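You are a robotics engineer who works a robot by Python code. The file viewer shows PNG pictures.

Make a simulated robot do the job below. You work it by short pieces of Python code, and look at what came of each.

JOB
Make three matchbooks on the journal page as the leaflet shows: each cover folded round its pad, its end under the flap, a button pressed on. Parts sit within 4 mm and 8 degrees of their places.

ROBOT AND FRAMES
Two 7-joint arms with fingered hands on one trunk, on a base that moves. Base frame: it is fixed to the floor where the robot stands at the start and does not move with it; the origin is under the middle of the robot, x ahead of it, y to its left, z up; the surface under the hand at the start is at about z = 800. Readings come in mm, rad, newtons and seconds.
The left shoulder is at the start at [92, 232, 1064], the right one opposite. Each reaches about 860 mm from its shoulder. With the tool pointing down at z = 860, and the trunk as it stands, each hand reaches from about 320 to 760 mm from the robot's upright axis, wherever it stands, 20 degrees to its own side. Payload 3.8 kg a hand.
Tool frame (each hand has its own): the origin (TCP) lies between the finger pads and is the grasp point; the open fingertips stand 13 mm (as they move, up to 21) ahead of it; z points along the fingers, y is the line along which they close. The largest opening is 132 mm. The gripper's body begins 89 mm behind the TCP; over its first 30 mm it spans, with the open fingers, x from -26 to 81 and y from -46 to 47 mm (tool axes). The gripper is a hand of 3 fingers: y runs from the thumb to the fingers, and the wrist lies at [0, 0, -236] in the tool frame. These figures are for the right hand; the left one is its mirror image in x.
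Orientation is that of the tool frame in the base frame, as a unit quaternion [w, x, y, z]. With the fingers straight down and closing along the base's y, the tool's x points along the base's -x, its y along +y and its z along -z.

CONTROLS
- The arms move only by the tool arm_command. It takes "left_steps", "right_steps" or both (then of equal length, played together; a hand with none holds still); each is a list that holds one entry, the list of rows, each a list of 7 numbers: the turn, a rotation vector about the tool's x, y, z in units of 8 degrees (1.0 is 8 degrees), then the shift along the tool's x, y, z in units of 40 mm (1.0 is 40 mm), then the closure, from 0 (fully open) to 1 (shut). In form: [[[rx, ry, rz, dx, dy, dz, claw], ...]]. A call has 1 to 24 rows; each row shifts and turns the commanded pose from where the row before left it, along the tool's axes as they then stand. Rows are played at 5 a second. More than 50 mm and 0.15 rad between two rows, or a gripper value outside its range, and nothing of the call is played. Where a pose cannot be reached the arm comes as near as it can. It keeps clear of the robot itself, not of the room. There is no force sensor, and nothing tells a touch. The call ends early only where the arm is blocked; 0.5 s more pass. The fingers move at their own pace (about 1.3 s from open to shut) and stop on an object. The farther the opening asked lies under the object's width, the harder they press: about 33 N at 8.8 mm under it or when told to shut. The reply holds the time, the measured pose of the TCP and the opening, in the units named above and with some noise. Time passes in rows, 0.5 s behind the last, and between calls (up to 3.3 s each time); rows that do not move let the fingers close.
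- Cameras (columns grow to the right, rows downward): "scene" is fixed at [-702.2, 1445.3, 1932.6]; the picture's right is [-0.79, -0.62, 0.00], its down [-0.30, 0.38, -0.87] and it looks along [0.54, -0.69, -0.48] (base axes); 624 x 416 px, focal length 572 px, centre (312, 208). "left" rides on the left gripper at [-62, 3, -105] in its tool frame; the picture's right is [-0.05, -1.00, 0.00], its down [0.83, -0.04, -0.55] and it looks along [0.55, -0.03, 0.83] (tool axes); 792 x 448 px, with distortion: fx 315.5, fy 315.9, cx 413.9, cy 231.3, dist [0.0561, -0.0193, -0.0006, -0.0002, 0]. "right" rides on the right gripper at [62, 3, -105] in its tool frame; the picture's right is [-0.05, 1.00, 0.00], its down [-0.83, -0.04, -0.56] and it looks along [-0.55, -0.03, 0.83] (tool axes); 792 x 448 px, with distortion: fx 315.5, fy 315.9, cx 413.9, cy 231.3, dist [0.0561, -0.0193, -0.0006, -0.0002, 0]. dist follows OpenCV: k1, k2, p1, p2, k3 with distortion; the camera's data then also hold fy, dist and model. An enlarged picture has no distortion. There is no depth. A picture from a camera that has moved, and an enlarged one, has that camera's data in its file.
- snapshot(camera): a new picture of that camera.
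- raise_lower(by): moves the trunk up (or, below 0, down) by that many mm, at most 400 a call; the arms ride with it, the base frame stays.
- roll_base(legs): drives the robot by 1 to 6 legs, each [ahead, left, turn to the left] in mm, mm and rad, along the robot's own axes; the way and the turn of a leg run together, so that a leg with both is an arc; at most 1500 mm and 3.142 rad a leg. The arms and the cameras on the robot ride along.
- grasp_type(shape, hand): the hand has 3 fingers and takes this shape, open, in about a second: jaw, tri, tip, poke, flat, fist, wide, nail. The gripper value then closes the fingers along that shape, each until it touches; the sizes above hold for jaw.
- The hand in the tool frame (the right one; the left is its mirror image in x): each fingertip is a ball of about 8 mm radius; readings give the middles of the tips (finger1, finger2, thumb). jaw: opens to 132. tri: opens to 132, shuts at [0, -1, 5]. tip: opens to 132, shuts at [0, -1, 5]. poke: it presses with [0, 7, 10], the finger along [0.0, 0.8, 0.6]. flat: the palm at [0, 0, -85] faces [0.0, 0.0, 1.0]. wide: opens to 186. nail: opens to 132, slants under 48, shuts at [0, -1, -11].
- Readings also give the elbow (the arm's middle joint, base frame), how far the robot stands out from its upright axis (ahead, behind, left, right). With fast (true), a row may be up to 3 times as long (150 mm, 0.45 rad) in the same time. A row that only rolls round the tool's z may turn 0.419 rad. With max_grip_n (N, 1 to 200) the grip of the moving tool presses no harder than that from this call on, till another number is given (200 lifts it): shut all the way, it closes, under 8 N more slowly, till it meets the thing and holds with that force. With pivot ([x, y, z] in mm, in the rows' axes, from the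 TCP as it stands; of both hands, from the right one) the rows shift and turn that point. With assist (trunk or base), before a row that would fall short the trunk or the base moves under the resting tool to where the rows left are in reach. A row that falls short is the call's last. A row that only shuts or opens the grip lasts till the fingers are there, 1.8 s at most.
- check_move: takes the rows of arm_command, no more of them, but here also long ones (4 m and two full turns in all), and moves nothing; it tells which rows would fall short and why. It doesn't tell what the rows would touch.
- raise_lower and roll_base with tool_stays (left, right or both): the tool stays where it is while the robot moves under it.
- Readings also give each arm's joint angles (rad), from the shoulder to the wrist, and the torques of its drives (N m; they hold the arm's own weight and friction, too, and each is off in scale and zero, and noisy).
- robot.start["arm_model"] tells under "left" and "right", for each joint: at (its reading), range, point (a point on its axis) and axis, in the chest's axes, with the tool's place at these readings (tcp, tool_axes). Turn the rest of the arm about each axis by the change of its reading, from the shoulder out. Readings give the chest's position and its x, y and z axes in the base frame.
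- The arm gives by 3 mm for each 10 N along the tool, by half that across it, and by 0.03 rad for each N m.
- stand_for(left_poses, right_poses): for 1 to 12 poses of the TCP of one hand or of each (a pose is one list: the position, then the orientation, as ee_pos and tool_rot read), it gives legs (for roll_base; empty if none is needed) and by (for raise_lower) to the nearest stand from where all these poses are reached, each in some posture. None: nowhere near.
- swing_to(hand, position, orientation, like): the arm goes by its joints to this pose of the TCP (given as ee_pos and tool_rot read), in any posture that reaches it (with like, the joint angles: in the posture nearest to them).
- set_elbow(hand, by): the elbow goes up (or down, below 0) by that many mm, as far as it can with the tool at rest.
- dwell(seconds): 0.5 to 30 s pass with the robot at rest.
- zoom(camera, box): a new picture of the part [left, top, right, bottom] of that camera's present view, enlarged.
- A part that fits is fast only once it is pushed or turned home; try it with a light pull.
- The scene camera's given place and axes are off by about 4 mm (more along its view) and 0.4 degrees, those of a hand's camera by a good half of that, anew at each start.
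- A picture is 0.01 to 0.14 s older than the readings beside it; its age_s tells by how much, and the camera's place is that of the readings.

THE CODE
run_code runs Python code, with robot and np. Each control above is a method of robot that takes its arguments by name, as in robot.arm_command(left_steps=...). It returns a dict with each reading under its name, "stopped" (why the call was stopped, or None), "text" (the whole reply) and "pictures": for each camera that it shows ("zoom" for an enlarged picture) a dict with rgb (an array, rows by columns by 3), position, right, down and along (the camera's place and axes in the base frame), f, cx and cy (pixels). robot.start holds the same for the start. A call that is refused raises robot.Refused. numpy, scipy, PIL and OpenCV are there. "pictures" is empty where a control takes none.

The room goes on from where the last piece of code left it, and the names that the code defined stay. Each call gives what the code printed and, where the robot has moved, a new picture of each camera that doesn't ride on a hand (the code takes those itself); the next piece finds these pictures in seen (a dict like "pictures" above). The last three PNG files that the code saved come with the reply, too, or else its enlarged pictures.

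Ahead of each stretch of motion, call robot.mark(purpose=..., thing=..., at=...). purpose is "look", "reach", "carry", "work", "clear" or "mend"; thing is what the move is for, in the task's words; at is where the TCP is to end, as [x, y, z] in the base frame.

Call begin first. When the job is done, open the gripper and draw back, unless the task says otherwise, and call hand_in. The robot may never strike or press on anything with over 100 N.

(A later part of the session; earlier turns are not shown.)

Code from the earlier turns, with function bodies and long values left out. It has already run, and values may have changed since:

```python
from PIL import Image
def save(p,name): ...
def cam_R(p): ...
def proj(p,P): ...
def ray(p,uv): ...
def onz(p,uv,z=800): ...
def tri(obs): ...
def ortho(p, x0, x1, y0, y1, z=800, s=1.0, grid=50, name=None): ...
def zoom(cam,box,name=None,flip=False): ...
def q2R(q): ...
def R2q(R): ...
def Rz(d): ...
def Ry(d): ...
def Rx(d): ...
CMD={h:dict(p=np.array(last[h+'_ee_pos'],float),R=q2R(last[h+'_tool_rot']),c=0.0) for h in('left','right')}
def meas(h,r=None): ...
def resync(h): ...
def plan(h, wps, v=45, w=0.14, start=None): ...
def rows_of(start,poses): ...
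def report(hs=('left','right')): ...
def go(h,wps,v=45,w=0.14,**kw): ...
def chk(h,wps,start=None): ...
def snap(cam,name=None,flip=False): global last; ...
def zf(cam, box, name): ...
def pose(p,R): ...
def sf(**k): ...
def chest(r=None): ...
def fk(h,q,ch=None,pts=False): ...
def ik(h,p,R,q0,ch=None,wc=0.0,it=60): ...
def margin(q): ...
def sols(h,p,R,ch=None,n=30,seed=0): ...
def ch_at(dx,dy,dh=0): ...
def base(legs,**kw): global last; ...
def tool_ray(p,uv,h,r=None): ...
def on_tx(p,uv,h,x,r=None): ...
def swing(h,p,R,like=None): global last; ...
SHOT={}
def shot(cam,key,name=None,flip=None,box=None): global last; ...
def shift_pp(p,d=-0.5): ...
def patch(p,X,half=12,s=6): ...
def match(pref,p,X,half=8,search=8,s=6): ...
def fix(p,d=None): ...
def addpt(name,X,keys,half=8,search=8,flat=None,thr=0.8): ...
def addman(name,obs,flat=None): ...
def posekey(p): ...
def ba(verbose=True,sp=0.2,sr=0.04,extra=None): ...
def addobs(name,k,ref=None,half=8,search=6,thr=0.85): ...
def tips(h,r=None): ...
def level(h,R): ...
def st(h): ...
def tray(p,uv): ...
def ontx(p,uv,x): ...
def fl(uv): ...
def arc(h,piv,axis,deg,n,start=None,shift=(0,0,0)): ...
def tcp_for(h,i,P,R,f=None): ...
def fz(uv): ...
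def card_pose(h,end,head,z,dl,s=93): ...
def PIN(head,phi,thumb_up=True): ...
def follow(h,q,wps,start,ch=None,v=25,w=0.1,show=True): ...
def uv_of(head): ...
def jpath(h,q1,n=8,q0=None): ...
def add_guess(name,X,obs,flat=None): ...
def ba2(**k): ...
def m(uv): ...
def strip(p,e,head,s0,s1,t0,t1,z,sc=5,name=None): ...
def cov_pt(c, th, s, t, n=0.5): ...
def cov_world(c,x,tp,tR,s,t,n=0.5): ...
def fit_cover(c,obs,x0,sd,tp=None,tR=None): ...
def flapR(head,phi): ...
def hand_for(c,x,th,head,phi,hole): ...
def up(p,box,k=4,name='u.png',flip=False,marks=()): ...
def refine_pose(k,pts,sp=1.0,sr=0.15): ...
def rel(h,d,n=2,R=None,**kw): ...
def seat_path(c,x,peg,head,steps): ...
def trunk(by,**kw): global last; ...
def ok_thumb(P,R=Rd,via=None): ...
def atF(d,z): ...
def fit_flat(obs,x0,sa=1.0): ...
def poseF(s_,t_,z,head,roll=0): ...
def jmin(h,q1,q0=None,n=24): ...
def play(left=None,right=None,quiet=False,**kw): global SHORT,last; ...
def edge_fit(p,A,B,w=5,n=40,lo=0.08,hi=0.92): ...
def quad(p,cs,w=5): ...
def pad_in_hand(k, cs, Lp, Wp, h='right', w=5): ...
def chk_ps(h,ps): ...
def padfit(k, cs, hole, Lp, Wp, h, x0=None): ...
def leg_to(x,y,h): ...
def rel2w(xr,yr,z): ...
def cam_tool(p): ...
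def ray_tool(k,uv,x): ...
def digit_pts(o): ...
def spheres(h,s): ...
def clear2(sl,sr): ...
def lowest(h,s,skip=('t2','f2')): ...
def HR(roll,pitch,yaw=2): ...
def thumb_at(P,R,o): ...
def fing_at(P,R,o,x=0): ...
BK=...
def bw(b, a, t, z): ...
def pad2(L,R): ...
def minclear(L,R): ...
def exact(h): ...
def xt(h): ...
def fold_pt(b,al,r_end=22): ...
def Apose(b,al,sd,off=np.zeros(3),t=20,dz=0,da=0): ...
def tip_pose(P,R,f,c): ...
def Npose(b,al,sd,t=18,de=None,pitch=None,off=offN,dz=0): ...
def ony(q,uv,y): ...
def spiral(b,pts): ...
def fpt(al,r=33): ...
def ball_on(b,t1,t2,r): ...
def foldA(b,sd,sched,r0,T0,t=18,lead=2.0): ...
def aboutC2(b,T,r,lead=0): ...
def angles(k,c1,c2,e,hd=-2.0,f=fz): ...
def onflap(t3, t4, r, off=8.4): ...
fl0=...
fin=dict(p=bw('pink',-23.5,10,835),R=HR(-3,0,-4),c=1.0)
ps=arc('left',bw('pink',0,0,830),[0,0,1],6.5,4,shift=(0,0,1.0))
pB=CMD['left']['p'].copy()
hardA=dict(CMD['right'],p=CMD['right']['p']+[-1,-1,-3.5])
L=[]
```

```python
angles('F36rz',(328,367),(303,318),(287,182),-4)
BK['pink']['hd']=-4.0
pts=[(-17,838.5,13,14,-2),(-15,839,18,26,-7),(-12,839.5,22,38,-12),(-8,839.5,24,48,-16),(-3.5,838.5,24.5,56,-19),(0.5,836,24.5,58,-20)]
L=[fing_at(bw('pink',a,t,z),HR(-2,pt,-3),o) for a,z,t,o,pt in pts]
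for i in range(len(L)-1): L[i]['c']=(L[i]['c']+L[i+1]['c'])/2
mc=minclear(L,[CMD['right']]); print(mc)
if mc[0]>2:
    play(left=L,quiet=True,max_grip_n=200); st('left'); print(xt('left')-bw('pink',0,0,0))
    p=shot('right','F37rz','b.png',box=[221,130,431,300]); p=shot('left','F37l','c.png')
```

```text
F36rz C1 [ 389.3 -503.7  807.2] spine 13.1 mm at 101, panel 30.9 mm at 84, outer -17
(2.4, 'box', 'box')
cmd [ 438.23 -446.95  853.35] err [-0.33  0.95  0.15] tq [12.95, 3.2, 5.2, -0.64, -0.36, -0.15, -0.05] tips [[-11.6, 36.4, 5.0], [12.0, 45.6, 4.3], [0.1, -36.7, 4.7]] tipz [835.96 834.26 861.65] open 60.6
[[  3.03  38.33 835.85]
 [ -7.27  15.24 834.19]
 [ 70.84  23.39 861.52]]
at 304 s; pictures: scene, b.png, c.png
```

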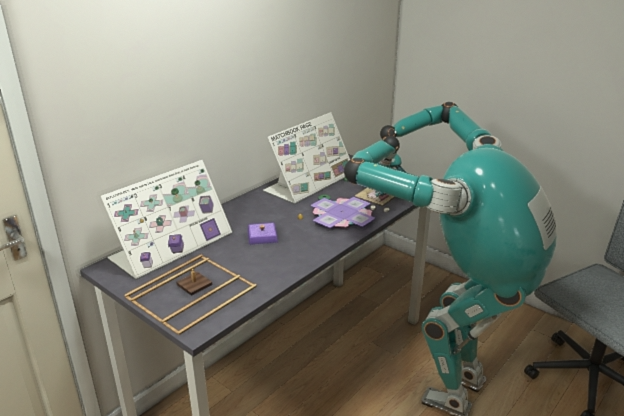

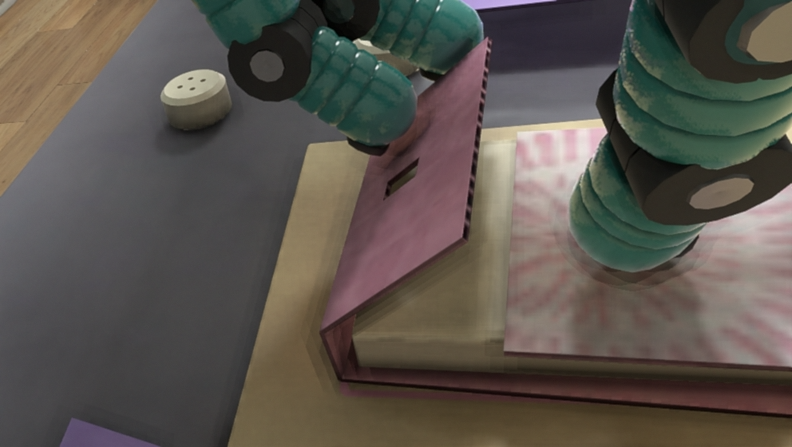

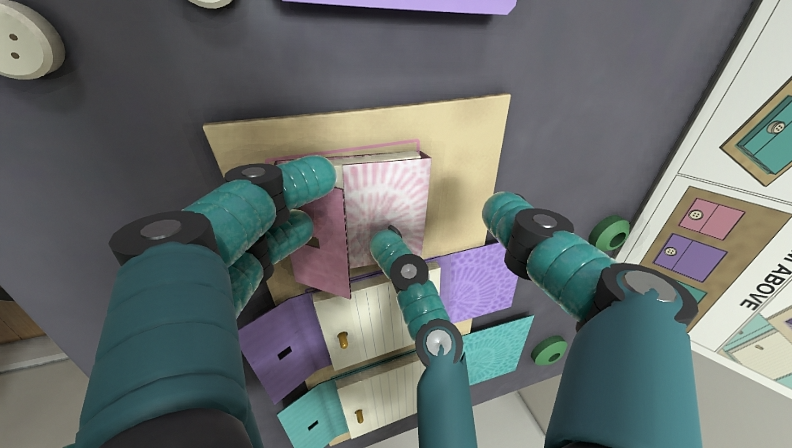

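```python
angles('F37rz',(340,381),(322,331),(465,238),-4)
L=[fing_at(bw('pink',a,24.5,z),HR(-2,-20,-3),58) for a,z in [(4,834.5),(7,832.5),(8.5,830.5)]]
mc=minclear(L,[CMD['right']]); print(mc)
if mc[0]>2:
    play(left=L,quiet=True); st('left'); print(xt('left')-bw('pink',0,0,0))
    p=shot('right','F38rz','b.png',box=[221,130,431,300]); p=shot('left','F38l','c.png')
```

```text
F37rz C1 [ 389.  -503.2  807.2] spine 12.0 mm at 95, panel 31.5 mm at 40, outer -55
(11.1, 'box', 'box')
cmd [ 446.21 -447.51  847.85] err [ 0.29  1.61 -0.85] tq [13.72, 3.29, 5.32, -0.75, -0.44, -0.11, -0.02] tips [[-11.6, 36.5, 4.7], [12.3, 34.7, 5.1], [0.1, -36.7, 4.7]] tipz [829.76 830.87 855.05] open 56.7
[[ 11.18  37.   829.16]
 [ 11.6   13.06 830.27]
 [ 79.32  22.16 854.29]]
at 305 s; pictures: scene, b.png, c.png
```

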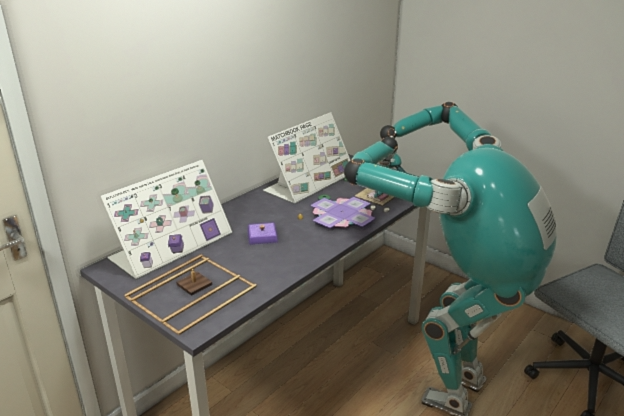

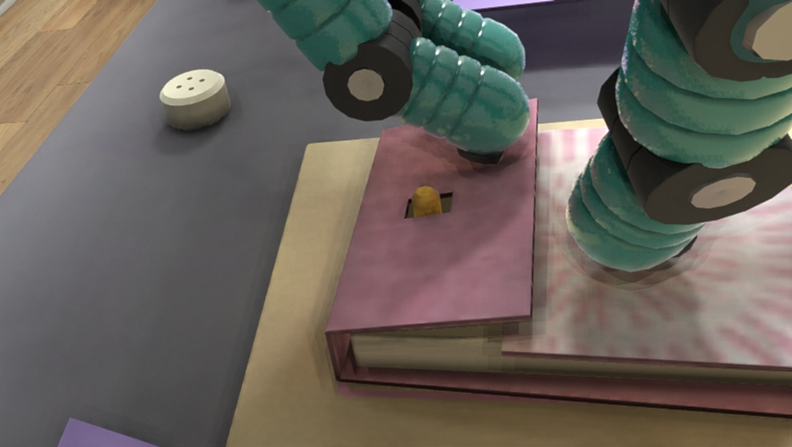

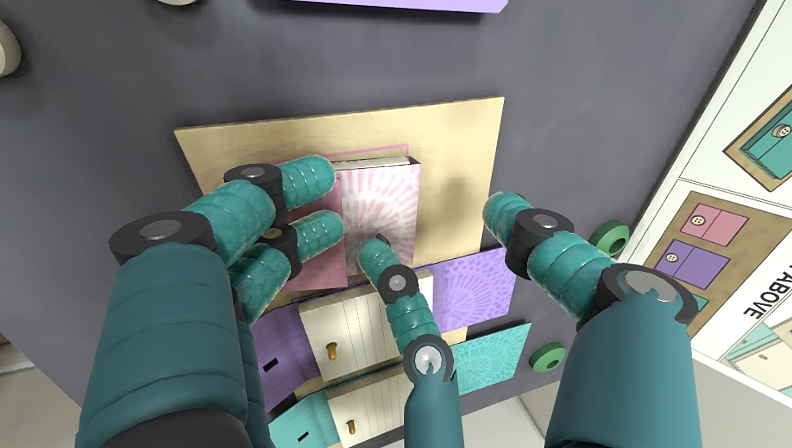

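```python
p=shot('right','F38r','a.png')
q=fix(SHOT['F35rz']); print(onz(q,fz((331,369)),807),onz(q,fz((768,395)),807),onz(q,fz((789,350)),818.5),onz(q,fz((479,341)),816.3))
print('outline',onz(q,fz((333,376)),806.7)); q=fix(SHOT['F33rz']); print(onz(q,fz((133,371)),806.7),onz(q,fz((611,378)),806.7),'purple pad',onz(q,fz((128,434)),815),onz(q,fz((540,446)),815))
```

```text
[ 388.73 -502.82  807.  ] [ 456.03 -505.84  807.  ] [ 456.99 -507.19  818.5 ] [ 415.76 -503.93  816.3 ]
outline [ 389.24 -504.26  806.7 ]
[ 389.06 -505.28  806.7 ] [ 458.93 -504.31  806.7 ] purple pad [ 392.12 -524.79  815.  ] [ 445.53 -523.    815.  ]
at 305 s; pictures: a.png
```

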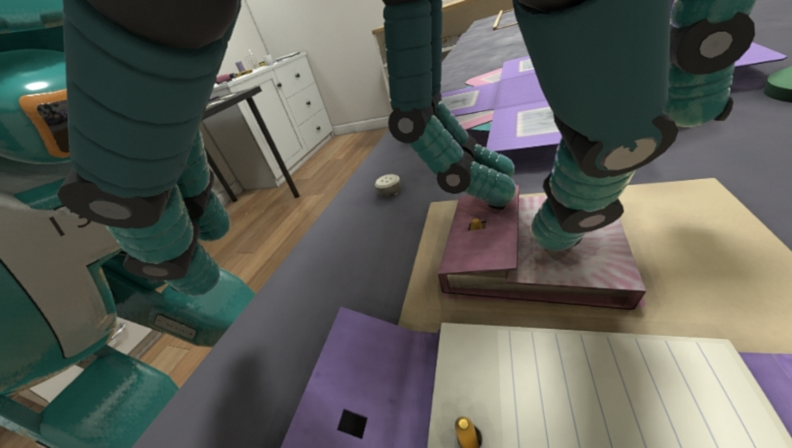

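```python
robot.mark(purpose='work',thing='pink matchbook (nudge it into its outline, then hold the flap)',at=bw('pink',-58,-46,838).round(0).tolist())
Bp=fing_at(bw('pink',7.5,24.5,826),HR(-2,-20,-3),58)
RNg=HR(12,9,20)
Rr=plan('right',[dict(thumb_at([436,-490,834],HR(22,14,20),124),n=2),dict(thumb_at([447,-515,832],RNg,126),n=2),dict(thumb_at([448,-517,821],RNg,126),n=2),dict(thumb_at([448,-510,821],RNg,126),n=3)])
L=plan('left',[dict(Bp,n=2)])
mc=minclear(L,Rr); print(mc)
if mc[0]>2:
    play(left=L,right=Rr,quiet=True); st('right'); print(xt('right')[2]); print(xt('left')-bw('pink',0,0,0))
    p=shot('right','F39r','b.png'); p=shot('left','F39l','c.png')
```

```text
(12.4, 'box', 'box')
cmd [ 382.03 -534.89  836.13] err [-0.33  0.09 -0.23] tq [18.39, 1.31, 7.68, -0.94, 0.44, -0.38, -0.04] tips [[12.2, 71.4, 4.9], [-12.7, 72.2, 5.1], [-0.5, -72.7, 4.1]] tipz [840.03 845.08 820.46] open 125.5
[ 447.84 -509.93  820.63]
[[ 11.26  37.12 826.95]
 [  9.09  13.42 827.41]
 [ 80.01  23.09 853.36]]
at 307 s; pictures: scene, b.png, c.png
```

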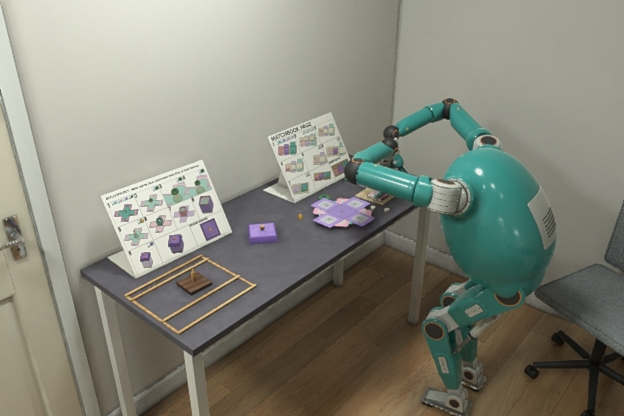

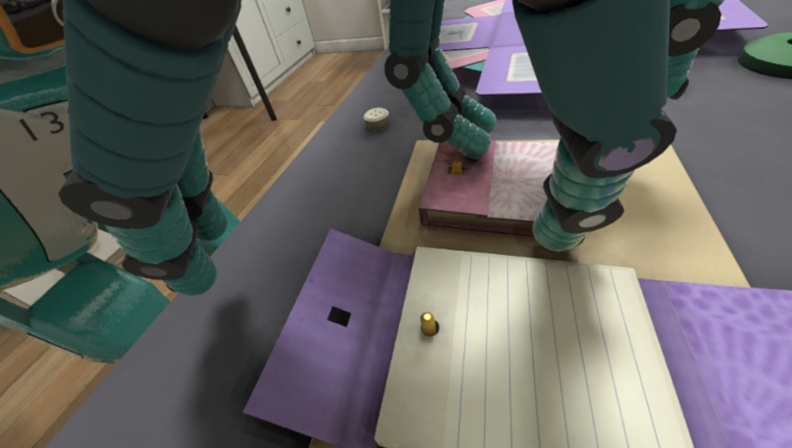

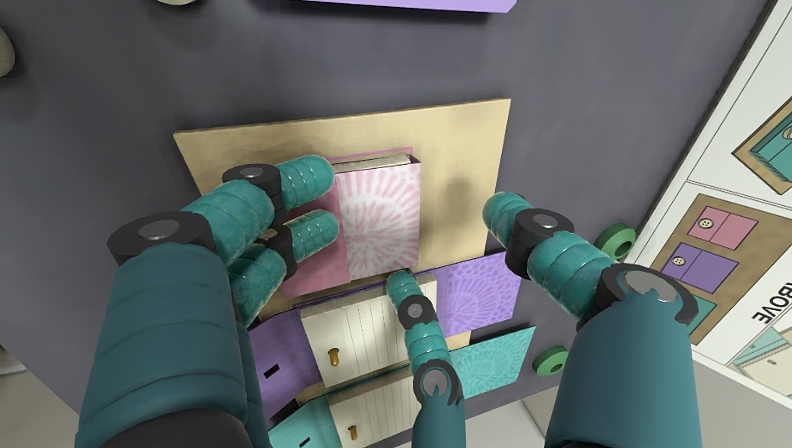

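```python
p=shot('left','F39lz','a.png',box=[310,130,450,300])
p=shot('right','F39rz','b.png',box=[201,190,401,330])
```

```text
at 307 s; pictures: a.png, b.png
```

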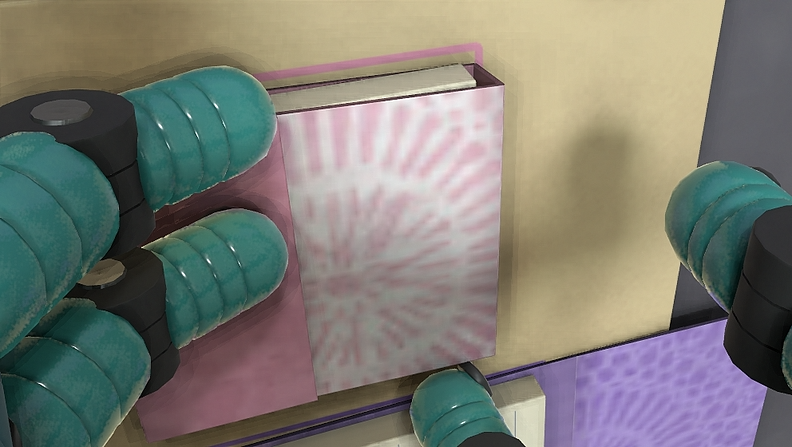

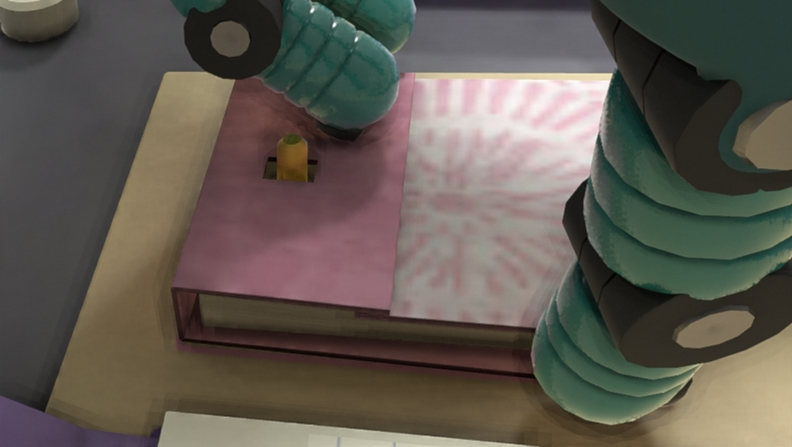

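```python
p=shot('right','Bz0','a.png',box=[385,305,445,350])
BK['pink']['hd']=0.0; BK['pink']['peg']=np.array([403.6,-471.0])
RHf=HR(32,10,20)
holdF=thumb_at(bw('pink',7.5,-23.5,824.5),RHf,124)
Rr=plan('right',[dict(thumb_at([446,-515,833],RNg,126),n=2),dict(holdF,p=holdF['p']+[2,-2,10],n=3),dict(holdF,n=2)])
mc=minclear([CMD['left']],Rr); print(mc)
for k,uv in [('F18l',(329,58)),('F18l',(486,20)),('F28l',(399,33)),('F30l',(434,33))]: print(k,onz(fix(SHOT[k]),uv,811))
Image.fromarray(SHOT['F18l']['rgb'][0:110,270:540]).resize((1080,440),Image.BICUBIC).save('b.png')
```

```text
(15.4, 'box', 'box')
F18l [ 331.09 -390.92  811.  ]
F18l [ 386.07 -375.57  811.  ]
F28l [ 330.61 -389.81  811.  ]
F30l [ 332.11 -390.08  811.  ]
at 307 s; pictures: a.png, b.png
```

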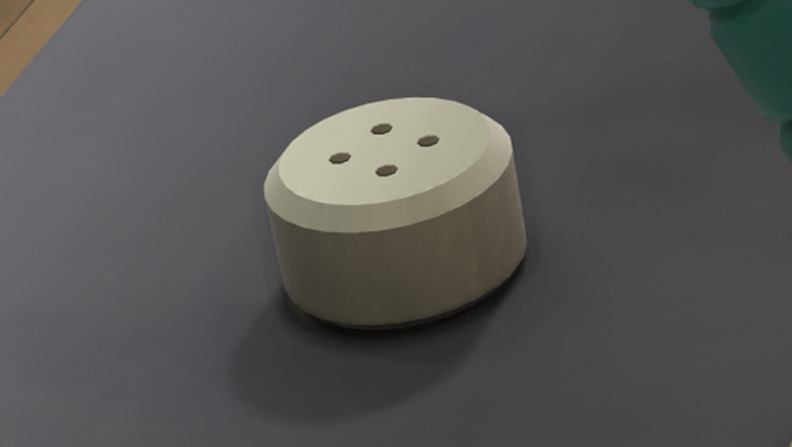

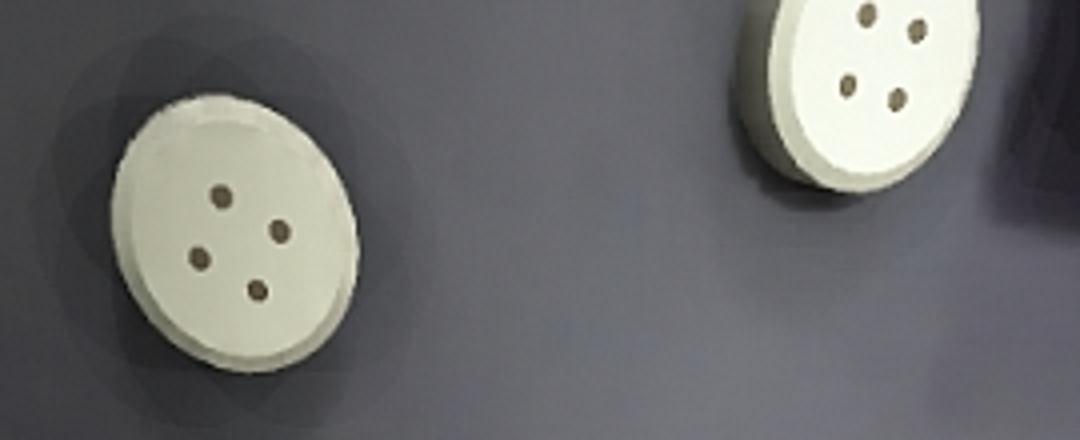

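```python
BT1=np.array([331.3,-390.3]); BT2=np.array([386.0,-375.5])
print(onz(fix(SHOT['F18l']),(545,45),818),onz(fix(SHOT['F18l']),(711,70),818))
play(right=Rr,quiet=True); st('right'); print(xt('right')[2]-bw('pink',0,0,0))
robot.mark(purpose='reach',thing='button for the pink matchbook',at=[331,-390,799])
RG=HR(0,0,-15)
L=plan('left',[dict(p=CMD['left']['p']+[-4,6,14],n=2),dict(p=np.r_[BT1,852],R=RG,c=0.3,n=5)])
mc=minclear(L,[CMD['right']]); print(mc)
if mc[0]>2:
    play(left=L,quiet=True)
    last=robot.grasp_type(shape='nail',hand='left'); CMD['left']['c']=0.0
    go('left',[dict(p=np.r_[BT1,846],c=0.78,n=5),dict(p=np.r_[BT1,815],n=4)],quiet=True); st('left')
    p=shot('left','G1l','a.png'); p=shot('right','G1r','b.png')
```

```text
[ 407.95 -381.15  818.  ] [ 494.37 -385.38  818.  ]
cmd [ 346.67 -520.2   840.17] err [-0.47 -0.6   2.63] tq [12.98, 2.62, 5.97, -0.62, 0.13, -0.15, 0.15] tips [[12.6, 70.1, 5.7], [-12.3, 70.3, 4.6], [0.2, -71.0, 4.0]] tipz [843.09 857.01 827.57] open 124.3
[  6.93 -24.53 826.12]
(24.7, 'f2', 't2')
cmd [ 331.3 -390.3  815. ] err [-0.4 -1.5 -0.5] tq [12.4, 3.74, 4.92, -0.07, -0.11, -0.13, 0.01] tips [[-12.3, 22.5, -11.0], [12.2, 23.4, -10.8], [1.1, -26.4, -10.5]] tipz [825.44 825.23 825.07] open 31.1
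at 314 s; pictures: scene, a.png, b.png
```

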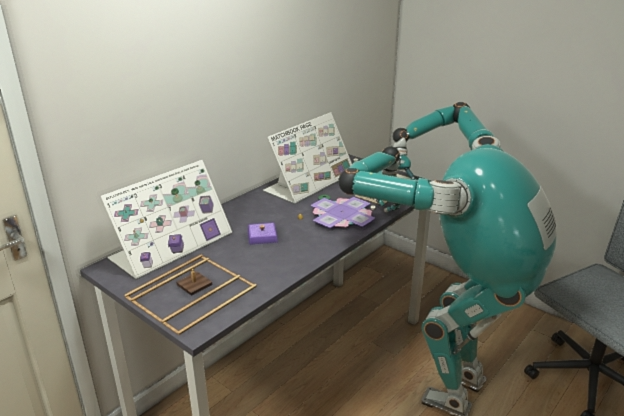

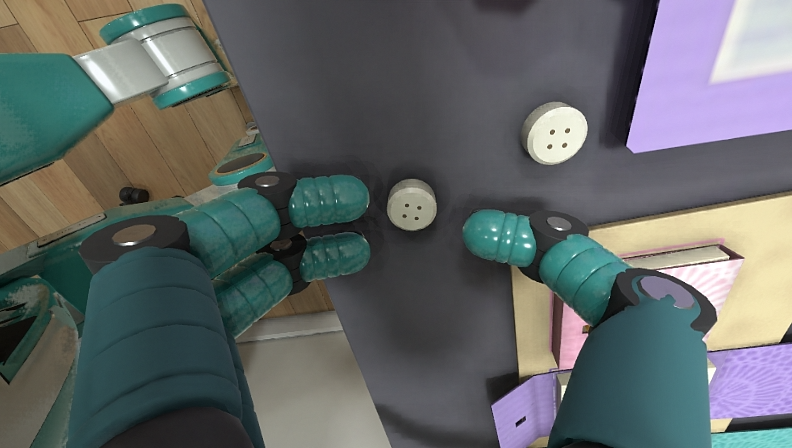

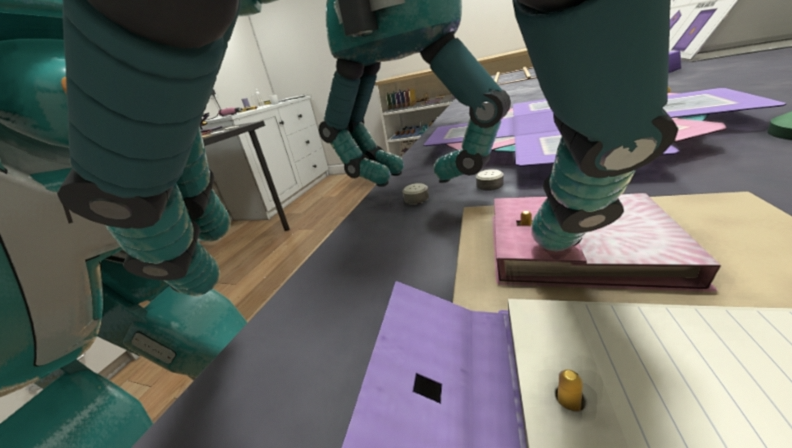

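```python
p=shot('left','G1lz','a.png',box=[372,170,452,240])
pe,Re=exact('left'); c=onz(fix(SHOT['G1l']),(412.3,211),811.2); print(c,pe,Re.inv().apply(c-pe))
```

```text
[ 330.97 -392.56  811.2 ] [ 330.54 -390.1   814.47] [ 2.27 -1.04  3.27]
at 314 s; pictures: a.png
```

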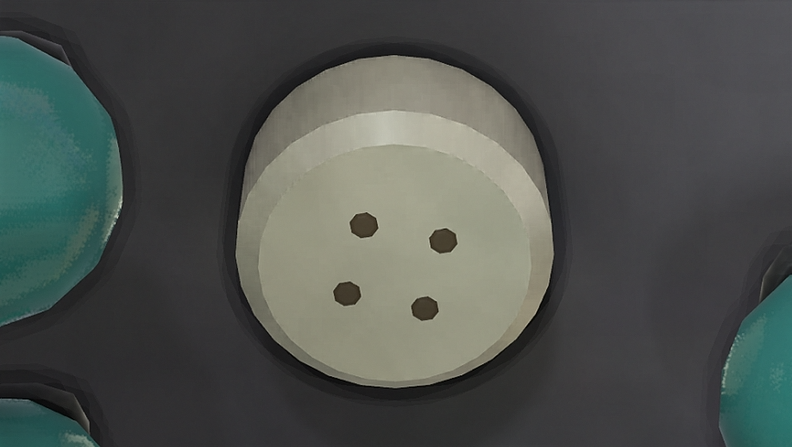

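```python
c=onz(fix(SHOT['G1lz']),(395,267),811.2); d=Re.inv().apply(c-pe); print(d)
p0=CMD['left']['p']+RG.apply([d[0],d[1]-1.5,0])
go('left',[dict(p=[p0[0],p0[1],804],n=2),dict(p=[p0[0],p0[1],798.5],n=2)],quiet=True); st('left')
go('left',[dict(c=1.0,cnow=True,n=1)],quiet=True,max_grip_n=6); st('left')
p=shot('left','G2l','a.png',box=[332,160,492,270])
robot.mark(purpose='carry',thing='button for the pink matchbook',at=bw('pink',0,0,817).round(0).tolist())
go('left',[dict(p=[p0[0],p0[1],806],n=2),dict(p=[p0[0],p0[1],814],n=1)],quiet=True); st('left')
p=shot('left','G3l','b.png',box=[332,160,492,270]); p=shot('right','G3r','c.png',box=[326,220,446,310])
```

```text
[ 2.51 -0.71  3.27]
cmd [ 332.79 -393.3   798.5 ] err [ 0.21  0.5  -1.  ] tq [12.37, 3.0, 4.93, -0.43, -0.11, -0.08, 0.04] tips [[-12.0, 21.5, -11.0], [12.2, 23.4, -10.8], [-0.3, -23.4, -11.4]] tipz [808.44 808.23 808.97] open 30.1
cmd [ 332.79 -393.3   798.5 ] err [ 0.31  0.4  -1.  ] tq [12.28, 3.24, 5.19, -0.37, -0.12, -0.09, -0.02] tips [[-12.6, 11.5, -11.4], [12.0, 11.7, -11.5], [-0.4, -17.0, -13.5]] tipz [808.87 808.96 811.05] open 11.8
cmd [ 332.79 -393.3   814.  ] err [-1.39 -0.3  -1.  ] tq [13.18, 3.81, 5.28, 0.03, -0.01, 0.02, 0.04] tips [[-12.6, 11.5, -11.4], [11.3, 12.8, -9.7], [0.1, -16.3, -11.9]] tipz [824.37 822.66 824.95] open 10.6
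at 317 s; pictures: scene, a.png, b.png, c.png
```

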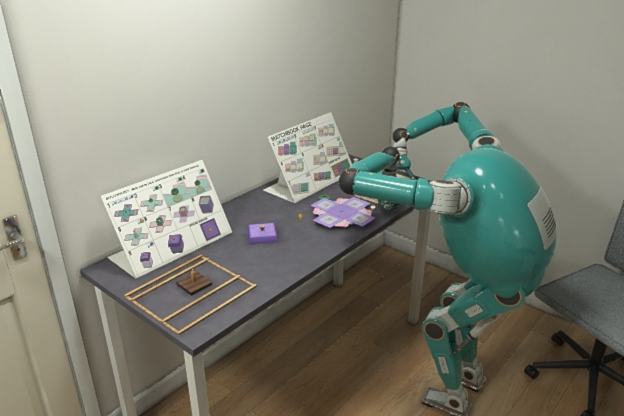

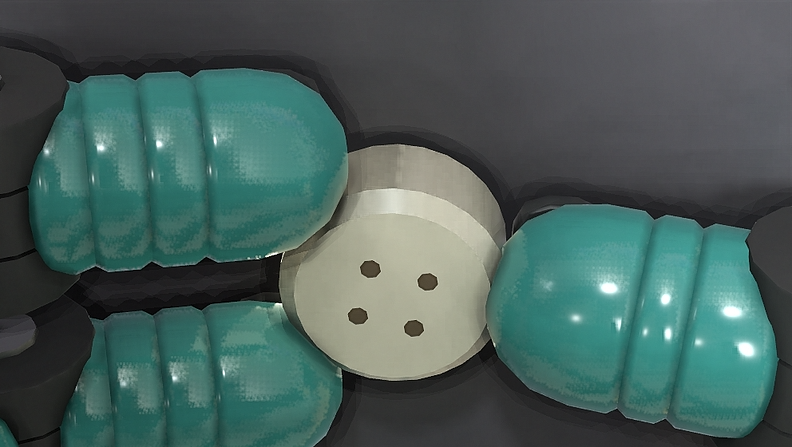

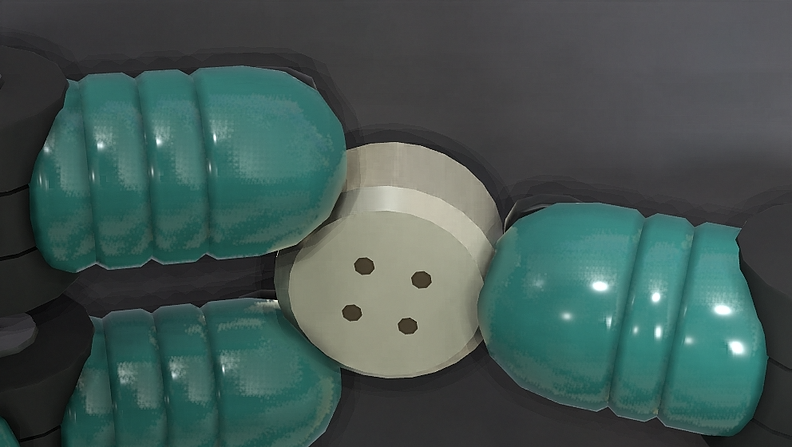

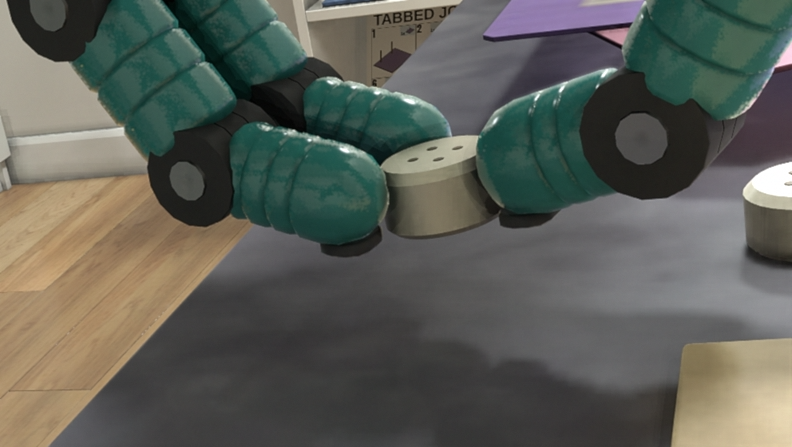

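```python
def inhand(k,uv,zt,f=lambda u:u):
    p=SHOT[k]; q=fix(p); h=p['cam']; U,_,Vt=np.linalg.svd(cam_R(p))
    pe,Re=p['ex']; d=Re.inv().apply(ray(q,f(uv))); o=Re.inv().apply(np.array(q['position'])-pe); return o+d*(zt-o[2])/d[2]
SHOT['G3l']['ex']=exact('left')
bt=inhand('G3l',(386,296),-13.5); print('button top in tool',bt)
hs=[inhand('G3l',u,-13.5) for u in [(364,266),(421,280),(408,326),(352,313)]]; print([round(np.linalg.norm(hs[i]-hs[i-1]),2) for i in range(4)])
hs=[onz(fix(SHOT['G1lz']),u,811.2) for u in [(364,225),(443,241),(425,308),(347,294)]]; print([round(np.linalg.norm(hs[i]-hs[i-1]),2) for i in range(4)])
RP=HR(0,0,3)
pg=np.array([403.6,-470.0,824.2])
pt=pg+np.array([0,0,9.6+9])-RP.apply(bt)
L=plan('left',[dict(p=[345,-405,838],n=2),dict(p=pt+[0,8,8],R=RP,n=3),dict(p=pt,n=2)])
mc=minclear(L,[CMD['right']]); print(mc,pt)
if mc[0]>2:
    play(left=L,quiet=True); st('left')
    p=shot('left','G4l','a.png',box=[332,140,492,270]); p['ex']=exact('left'); p=shot('right','G4r','c.png',box=[206,190,326,310])
```

```text
button top in tool [  1.41   0.1  -13.5 ]
[np.float64(5.05), np.float64(5.12), np.float64(5.01), np.float64(5.14)]
[np.float64(5.11), np.float64(5.04), np.float64(5.01), np.float64(5.06)]
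(4.1, 'f2', 't2') [ 403.62 -468.59  829.3 ]
cmd [ 403.62 -468.59  829.3 ] err [ 0.48 -0.51 -1.  ] tq [14.08, 3.96, 5.18, -0.39, -0.09, -0.12, 0.01] tips [[-12.6, 11.5, -11.4], [11.3, 12.8, -9.7], [0.1, -16.3, -11.9]] tipz [839.7  838.03 840.18] open 10.6
at 319 s; pictures: scene, a.png, c.png
```

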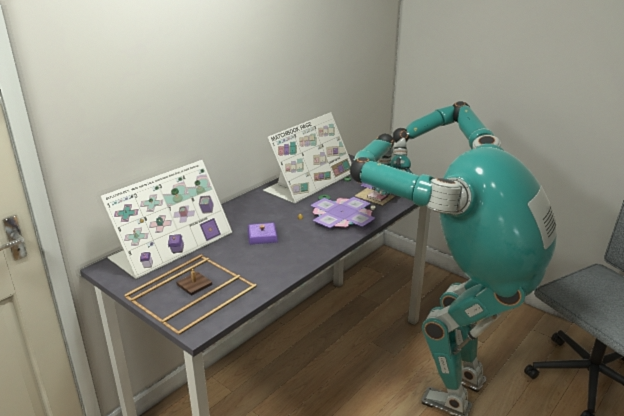

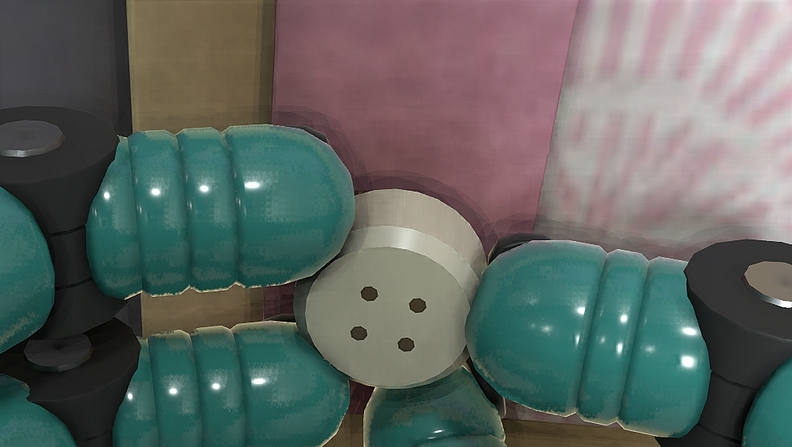

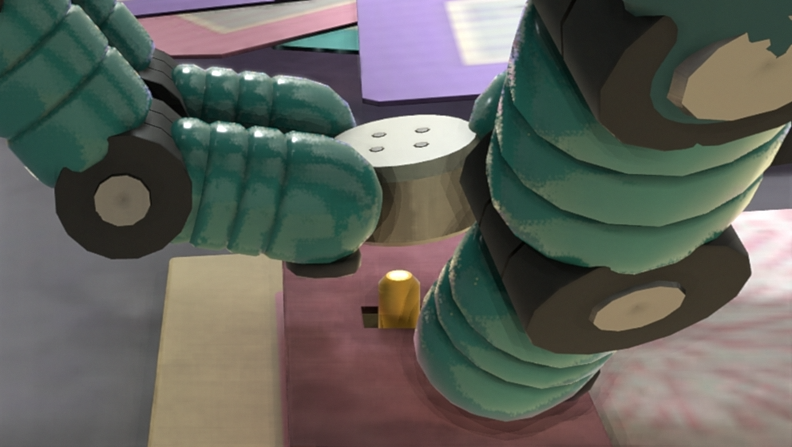

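```python
p=shot('left','G4l2','a.png',box=[322,95,502,275])
qz=fix(SHOT['G4l']); pe,Re=SHOT['G4l']['ex']
bt2=inhand('G4l',(388,318),-13.5); Bw=pe+Re.apply(bt2); print('button top',bt2,Bw)
qr=fix(SHOT['G4r']); print('peg (right cam)',onz(qr,fz((398,275)),824.2),'button on that y',ony(qr,fz((399,139)),-471.5))
```

```text
button top [  1.28   0.04 -13.5 ] [ 403.81 -468.59  842.4 ]
peg (right cam) [ 402.89 -474.75  824.2 ] button on that y [ 403.31 -471.5   841.39]
at 319 s; pictures: a.png
```

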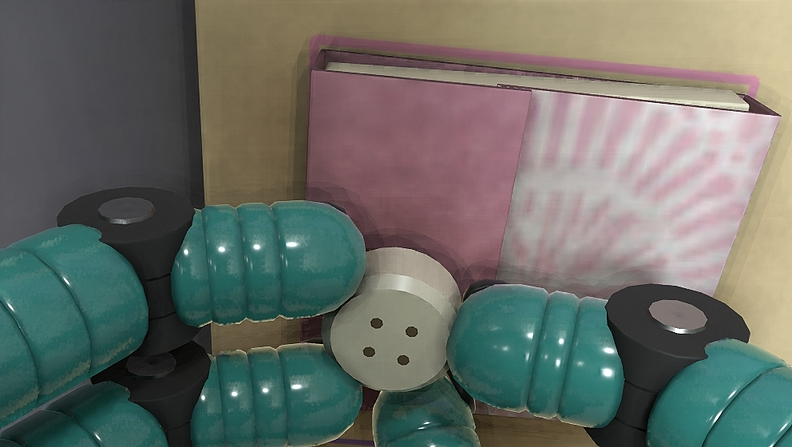

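```python
q=fix(SHOT['G4l2'])
print('flap',onz(q,(311,70),819.7),onz(q,(531,90),817.8),'panel',onz(q,(781,115),818.7),'outline',onz(q,(315,41),806.7),onz(q,(755,81),806.7),'back',onz(q,(321,50),807.2))
q=fix(SHOT['F32l']); print('earlier: peg',onz(q,(470.5,217),824.2),'outline',onz(q,(569,122.5),806.7),onz(q,(435,137),806.7))
q=fix(SHOT['Ls8z']); print('earlier: peg',onz(q,fz((394,190)),824.2),'outline',onz(q,fz((250,267)),806.7),onz(q,fz((537,285)),806.7))
```

```text
flap [ 389.27 -438.36  819.7 ] [ 421.64 -438.44  817.8 ] panel [ 459.41 -437.98  818.7 ] outline [ 388.67 -437.5   806.7 ] [ 459.45 -436.37  806.7 ] back [ 389.71 -438.64  807.2 ]
earlier: peg [ 402.82 -468.32  824.2 ] outline [ 459.85 -436.9   806.7 ] [ 390.24 -436.77  806.7 ]
earlier: peg [ 405.36 -468.86  824.2 ] outline [ 390.18 -437.76  806.7 ] [ 390.89 -501.46  806.7 ]
at 319 s; pictures: none, as the robot has not moved
```

```python
rel('left',[-0.7,-0.5,-7],n=3); pe,Re=exact('left'); print(pe+Re.apply(bt2))
p=shot('right','G5r','c.png',box=[226,200,306,280])
```

```text
left asked [-0.7 -0.5 -7. ] got [-0.2  0.  -5.8] now [ 403.9 -469.1  822.5] q [2.05, 0.45, -1.31, 1.5, -1.57, 1.56, 1.46] tq [13.83, 3.5, 5.23, -0.34, -0.13, -0.15, -0.04]
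[ 402.73 -468.97  835.38]
at 320 s; pictures: scene, c.png
```

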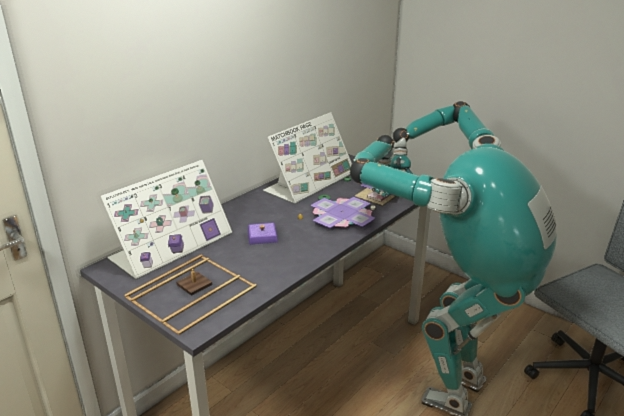

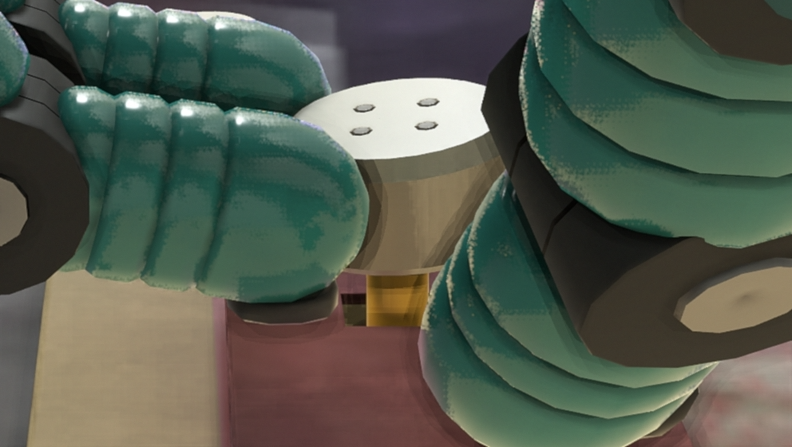

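```python
robot.mark(purpose='work',thing='button (press it on the pink peg)',at=bw('pink',0,2,814).round(0).tolist())
piv=CMD['left']['p']+CMD['left']['R'].apply([1.3,0,-4])
ps=arc('left',piv,[0,1,0],3.5,1)
s=ps[-1]; ps+=[dict(s,p=s['p']+[0,0,-dz]) for dz in (1.5,3,4.5,6,7.5)]
play(left=ps,quiet=True); st('left'); pe,Re=exact('left'); print(pe+Re.apply(bt2))
p=shot('right','G6r','c.png',box=[226,200,306,280]); p=shot('left','G6l','a.png',box=[332,140,492,270])
```

```text
cmd [ 402.68 -469.09  814.81] err [ 1.22 -0.71  2.29] tq [12.58, 3.89, 3.85, -0.75, -0.64, 0.04, -0.02] tips [[-12.6, 11.5, -11.4], [12.4, 12.0, -10.8], [0.1, -16.3, -11.9]] tipz [829.12 828.51 828.11] open 10.7
[ 403.78 -469.11  829.48]
at 321 s; pictures: scene, c.png, a.png
```

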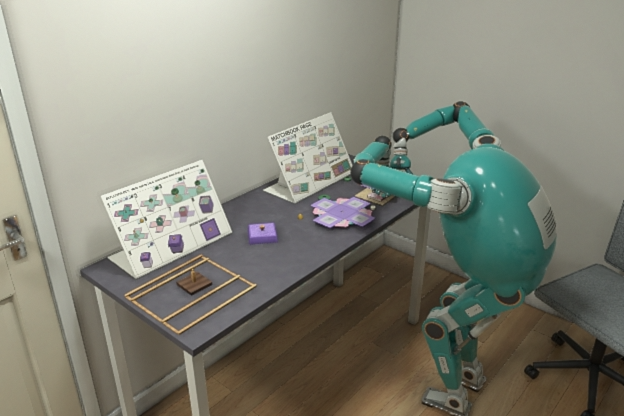

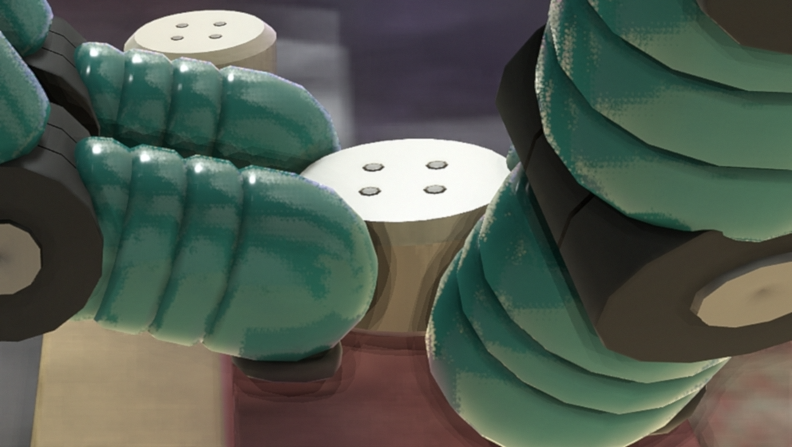

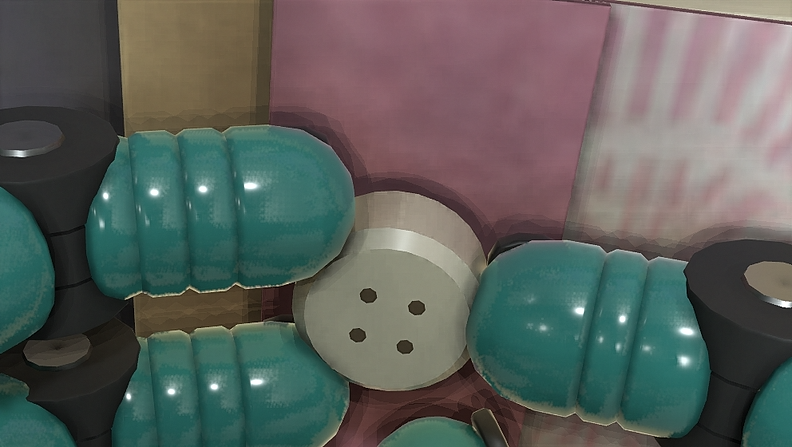

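```python
pB=CMD['left']['p'].copy(); RBt=CMD['left']['R']
cO=1-19/132
# thumb nail over the button's middle
thB=np.array([0,-18.5,-11.3]); top=np.array([403.4,-469.1,829.5+9.4])
pPress=top-RBt.apply(thB)+np.array([-0.8,0.3,0]); print(pPress-pB)
W=[dict(p=pB+[0,0,2.5],c=cO,cnow=True,n=2),dict(p=pB+[0,0,16.5],n=2),dict(p=pPress+[0,0,3],n=2),dict(p=pPress+[0,0,-9],n=4),dict(n=1)]
L=plan('left',W); mc=minclear(L,[CMD['right']]); print(mc)
if mc[0]>1:
    play(left=L,quiet=True,max_grip_n=200); st('left'); print(xt('left'))
    p=shot('right','G7r','c.png',box=[226,200,306,280]); p=shot('left','G7l','a.png',box=[372,140,532,270])
```

```text
[-19.21  -0.68  13.94]
(8.8, 't2', 't2')
cmd [ 383.47 -469.77  819.75] err [2.83 0.17 5.95] tq [10.02, 1.6, 2.58, 0.8, 0.9, -0.37, -0.03] tips [[-12.3, 17.7, -10.0], [12.2, 16.7, -10.6], [-0.1, -17.6, -13.0]] tipz [836.59 837.04 837.84] open 19.9
[[ 368.55 -457.6   835.15]
 [ 370.83 -482.02  835.57]
 [ 404.53 -467.98  836.37]]
at 324 s; pictures: scene, c.png, a.png
```

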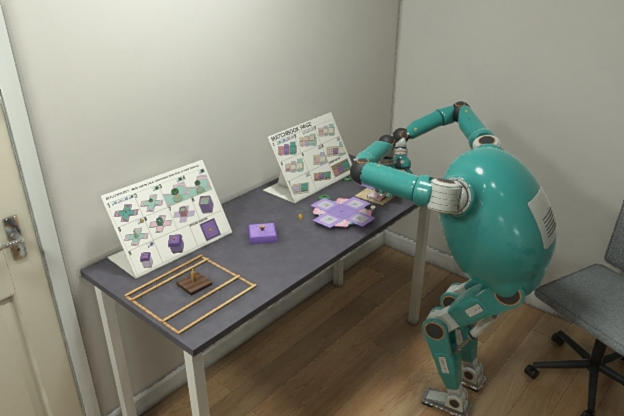

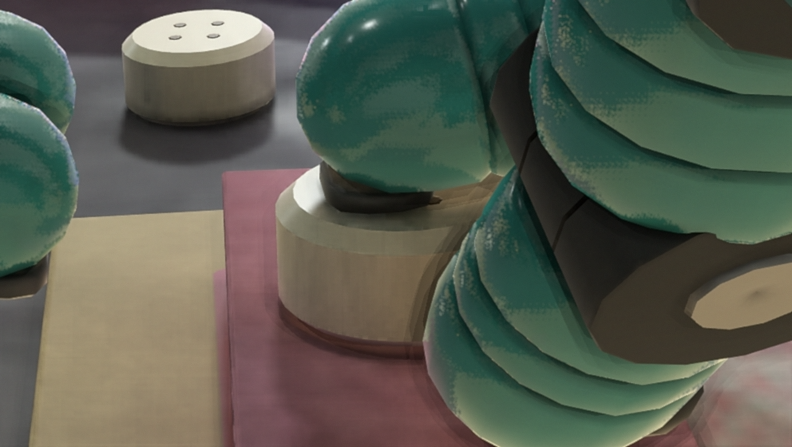

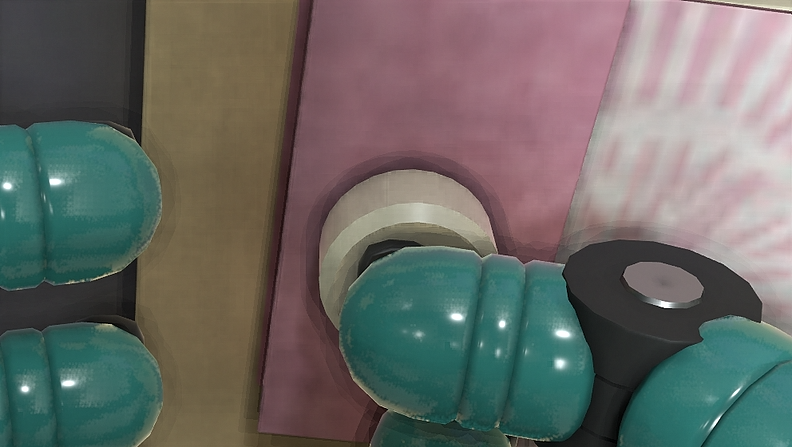

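```python
go('left',[dict(p=CMD['left']['p']+[0,0,-3.5],n=2)],quiet=True); st('left')
p=shot('right','G8r','a.png',box=[226,200,306,280])
W=[dict(p=pPress+[0,0,3],n=2),dict(p=pB+[0,0,16.5],n=2),dict(p=pB+[0,0,2.8],n=2),dict(c=1.0,cnow=True,n=2)]
play(left=plan('left',W),quiet=True,max_grip_n=6); st('left'); e0=exact('left')[0]
p=shot('right','G9r','b.png',box=[226,200,306,280])
go('left',[dict(p=pB+[0,0,6.5],n=3)],quiet=True); st('left'); print(exact('left')[0]-e0)
p=shot('right','G10r','c.png',box=[226,200,306,280])
```

```text
cmd [ 383.47 -469.77  816.25] err [2.93 0.07 9.65] tq [7.39, 0.46, 0.49, 0.7, 0.95, -0.56, -0.02] tips [[-12.3, 17.7, -10.0], [12.2, 16.7, -10.6], [-0.1, -17.6, -13.0]] tipz [836.7  837.19 838.12] open 19.5
cmd [ 402.68 -469.09  817.61] err [-1.38  0.59  0.09] tq [13.87, 3.42, 4.87, -0.68, -0.15, -0.19, -0.08] tips [[-12.2, 10.1, -10.6], [12.0, 11.8, -10.6], [-0.3, -17.1, -11.8]] tipz [828.94 828.9  828.49] open 9.4
cmd [ 402.68 -469.09  821.31] err [-1.18 -0.21 -1.01] tq [16.11, 3.3, 6.36, -0.35, -0.17, -0.55, -0.01] tips [[-12.2, 10.1, -10.6], [12.0, 11.8, -10.6], [-0.3, -17.1, -11.8]] tipz [831.57 831.46 831.09] open 8.7
[1.24 0.69 2.9 ]
at 329 s; pictures: scene, a.png, b.png, c.png
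```

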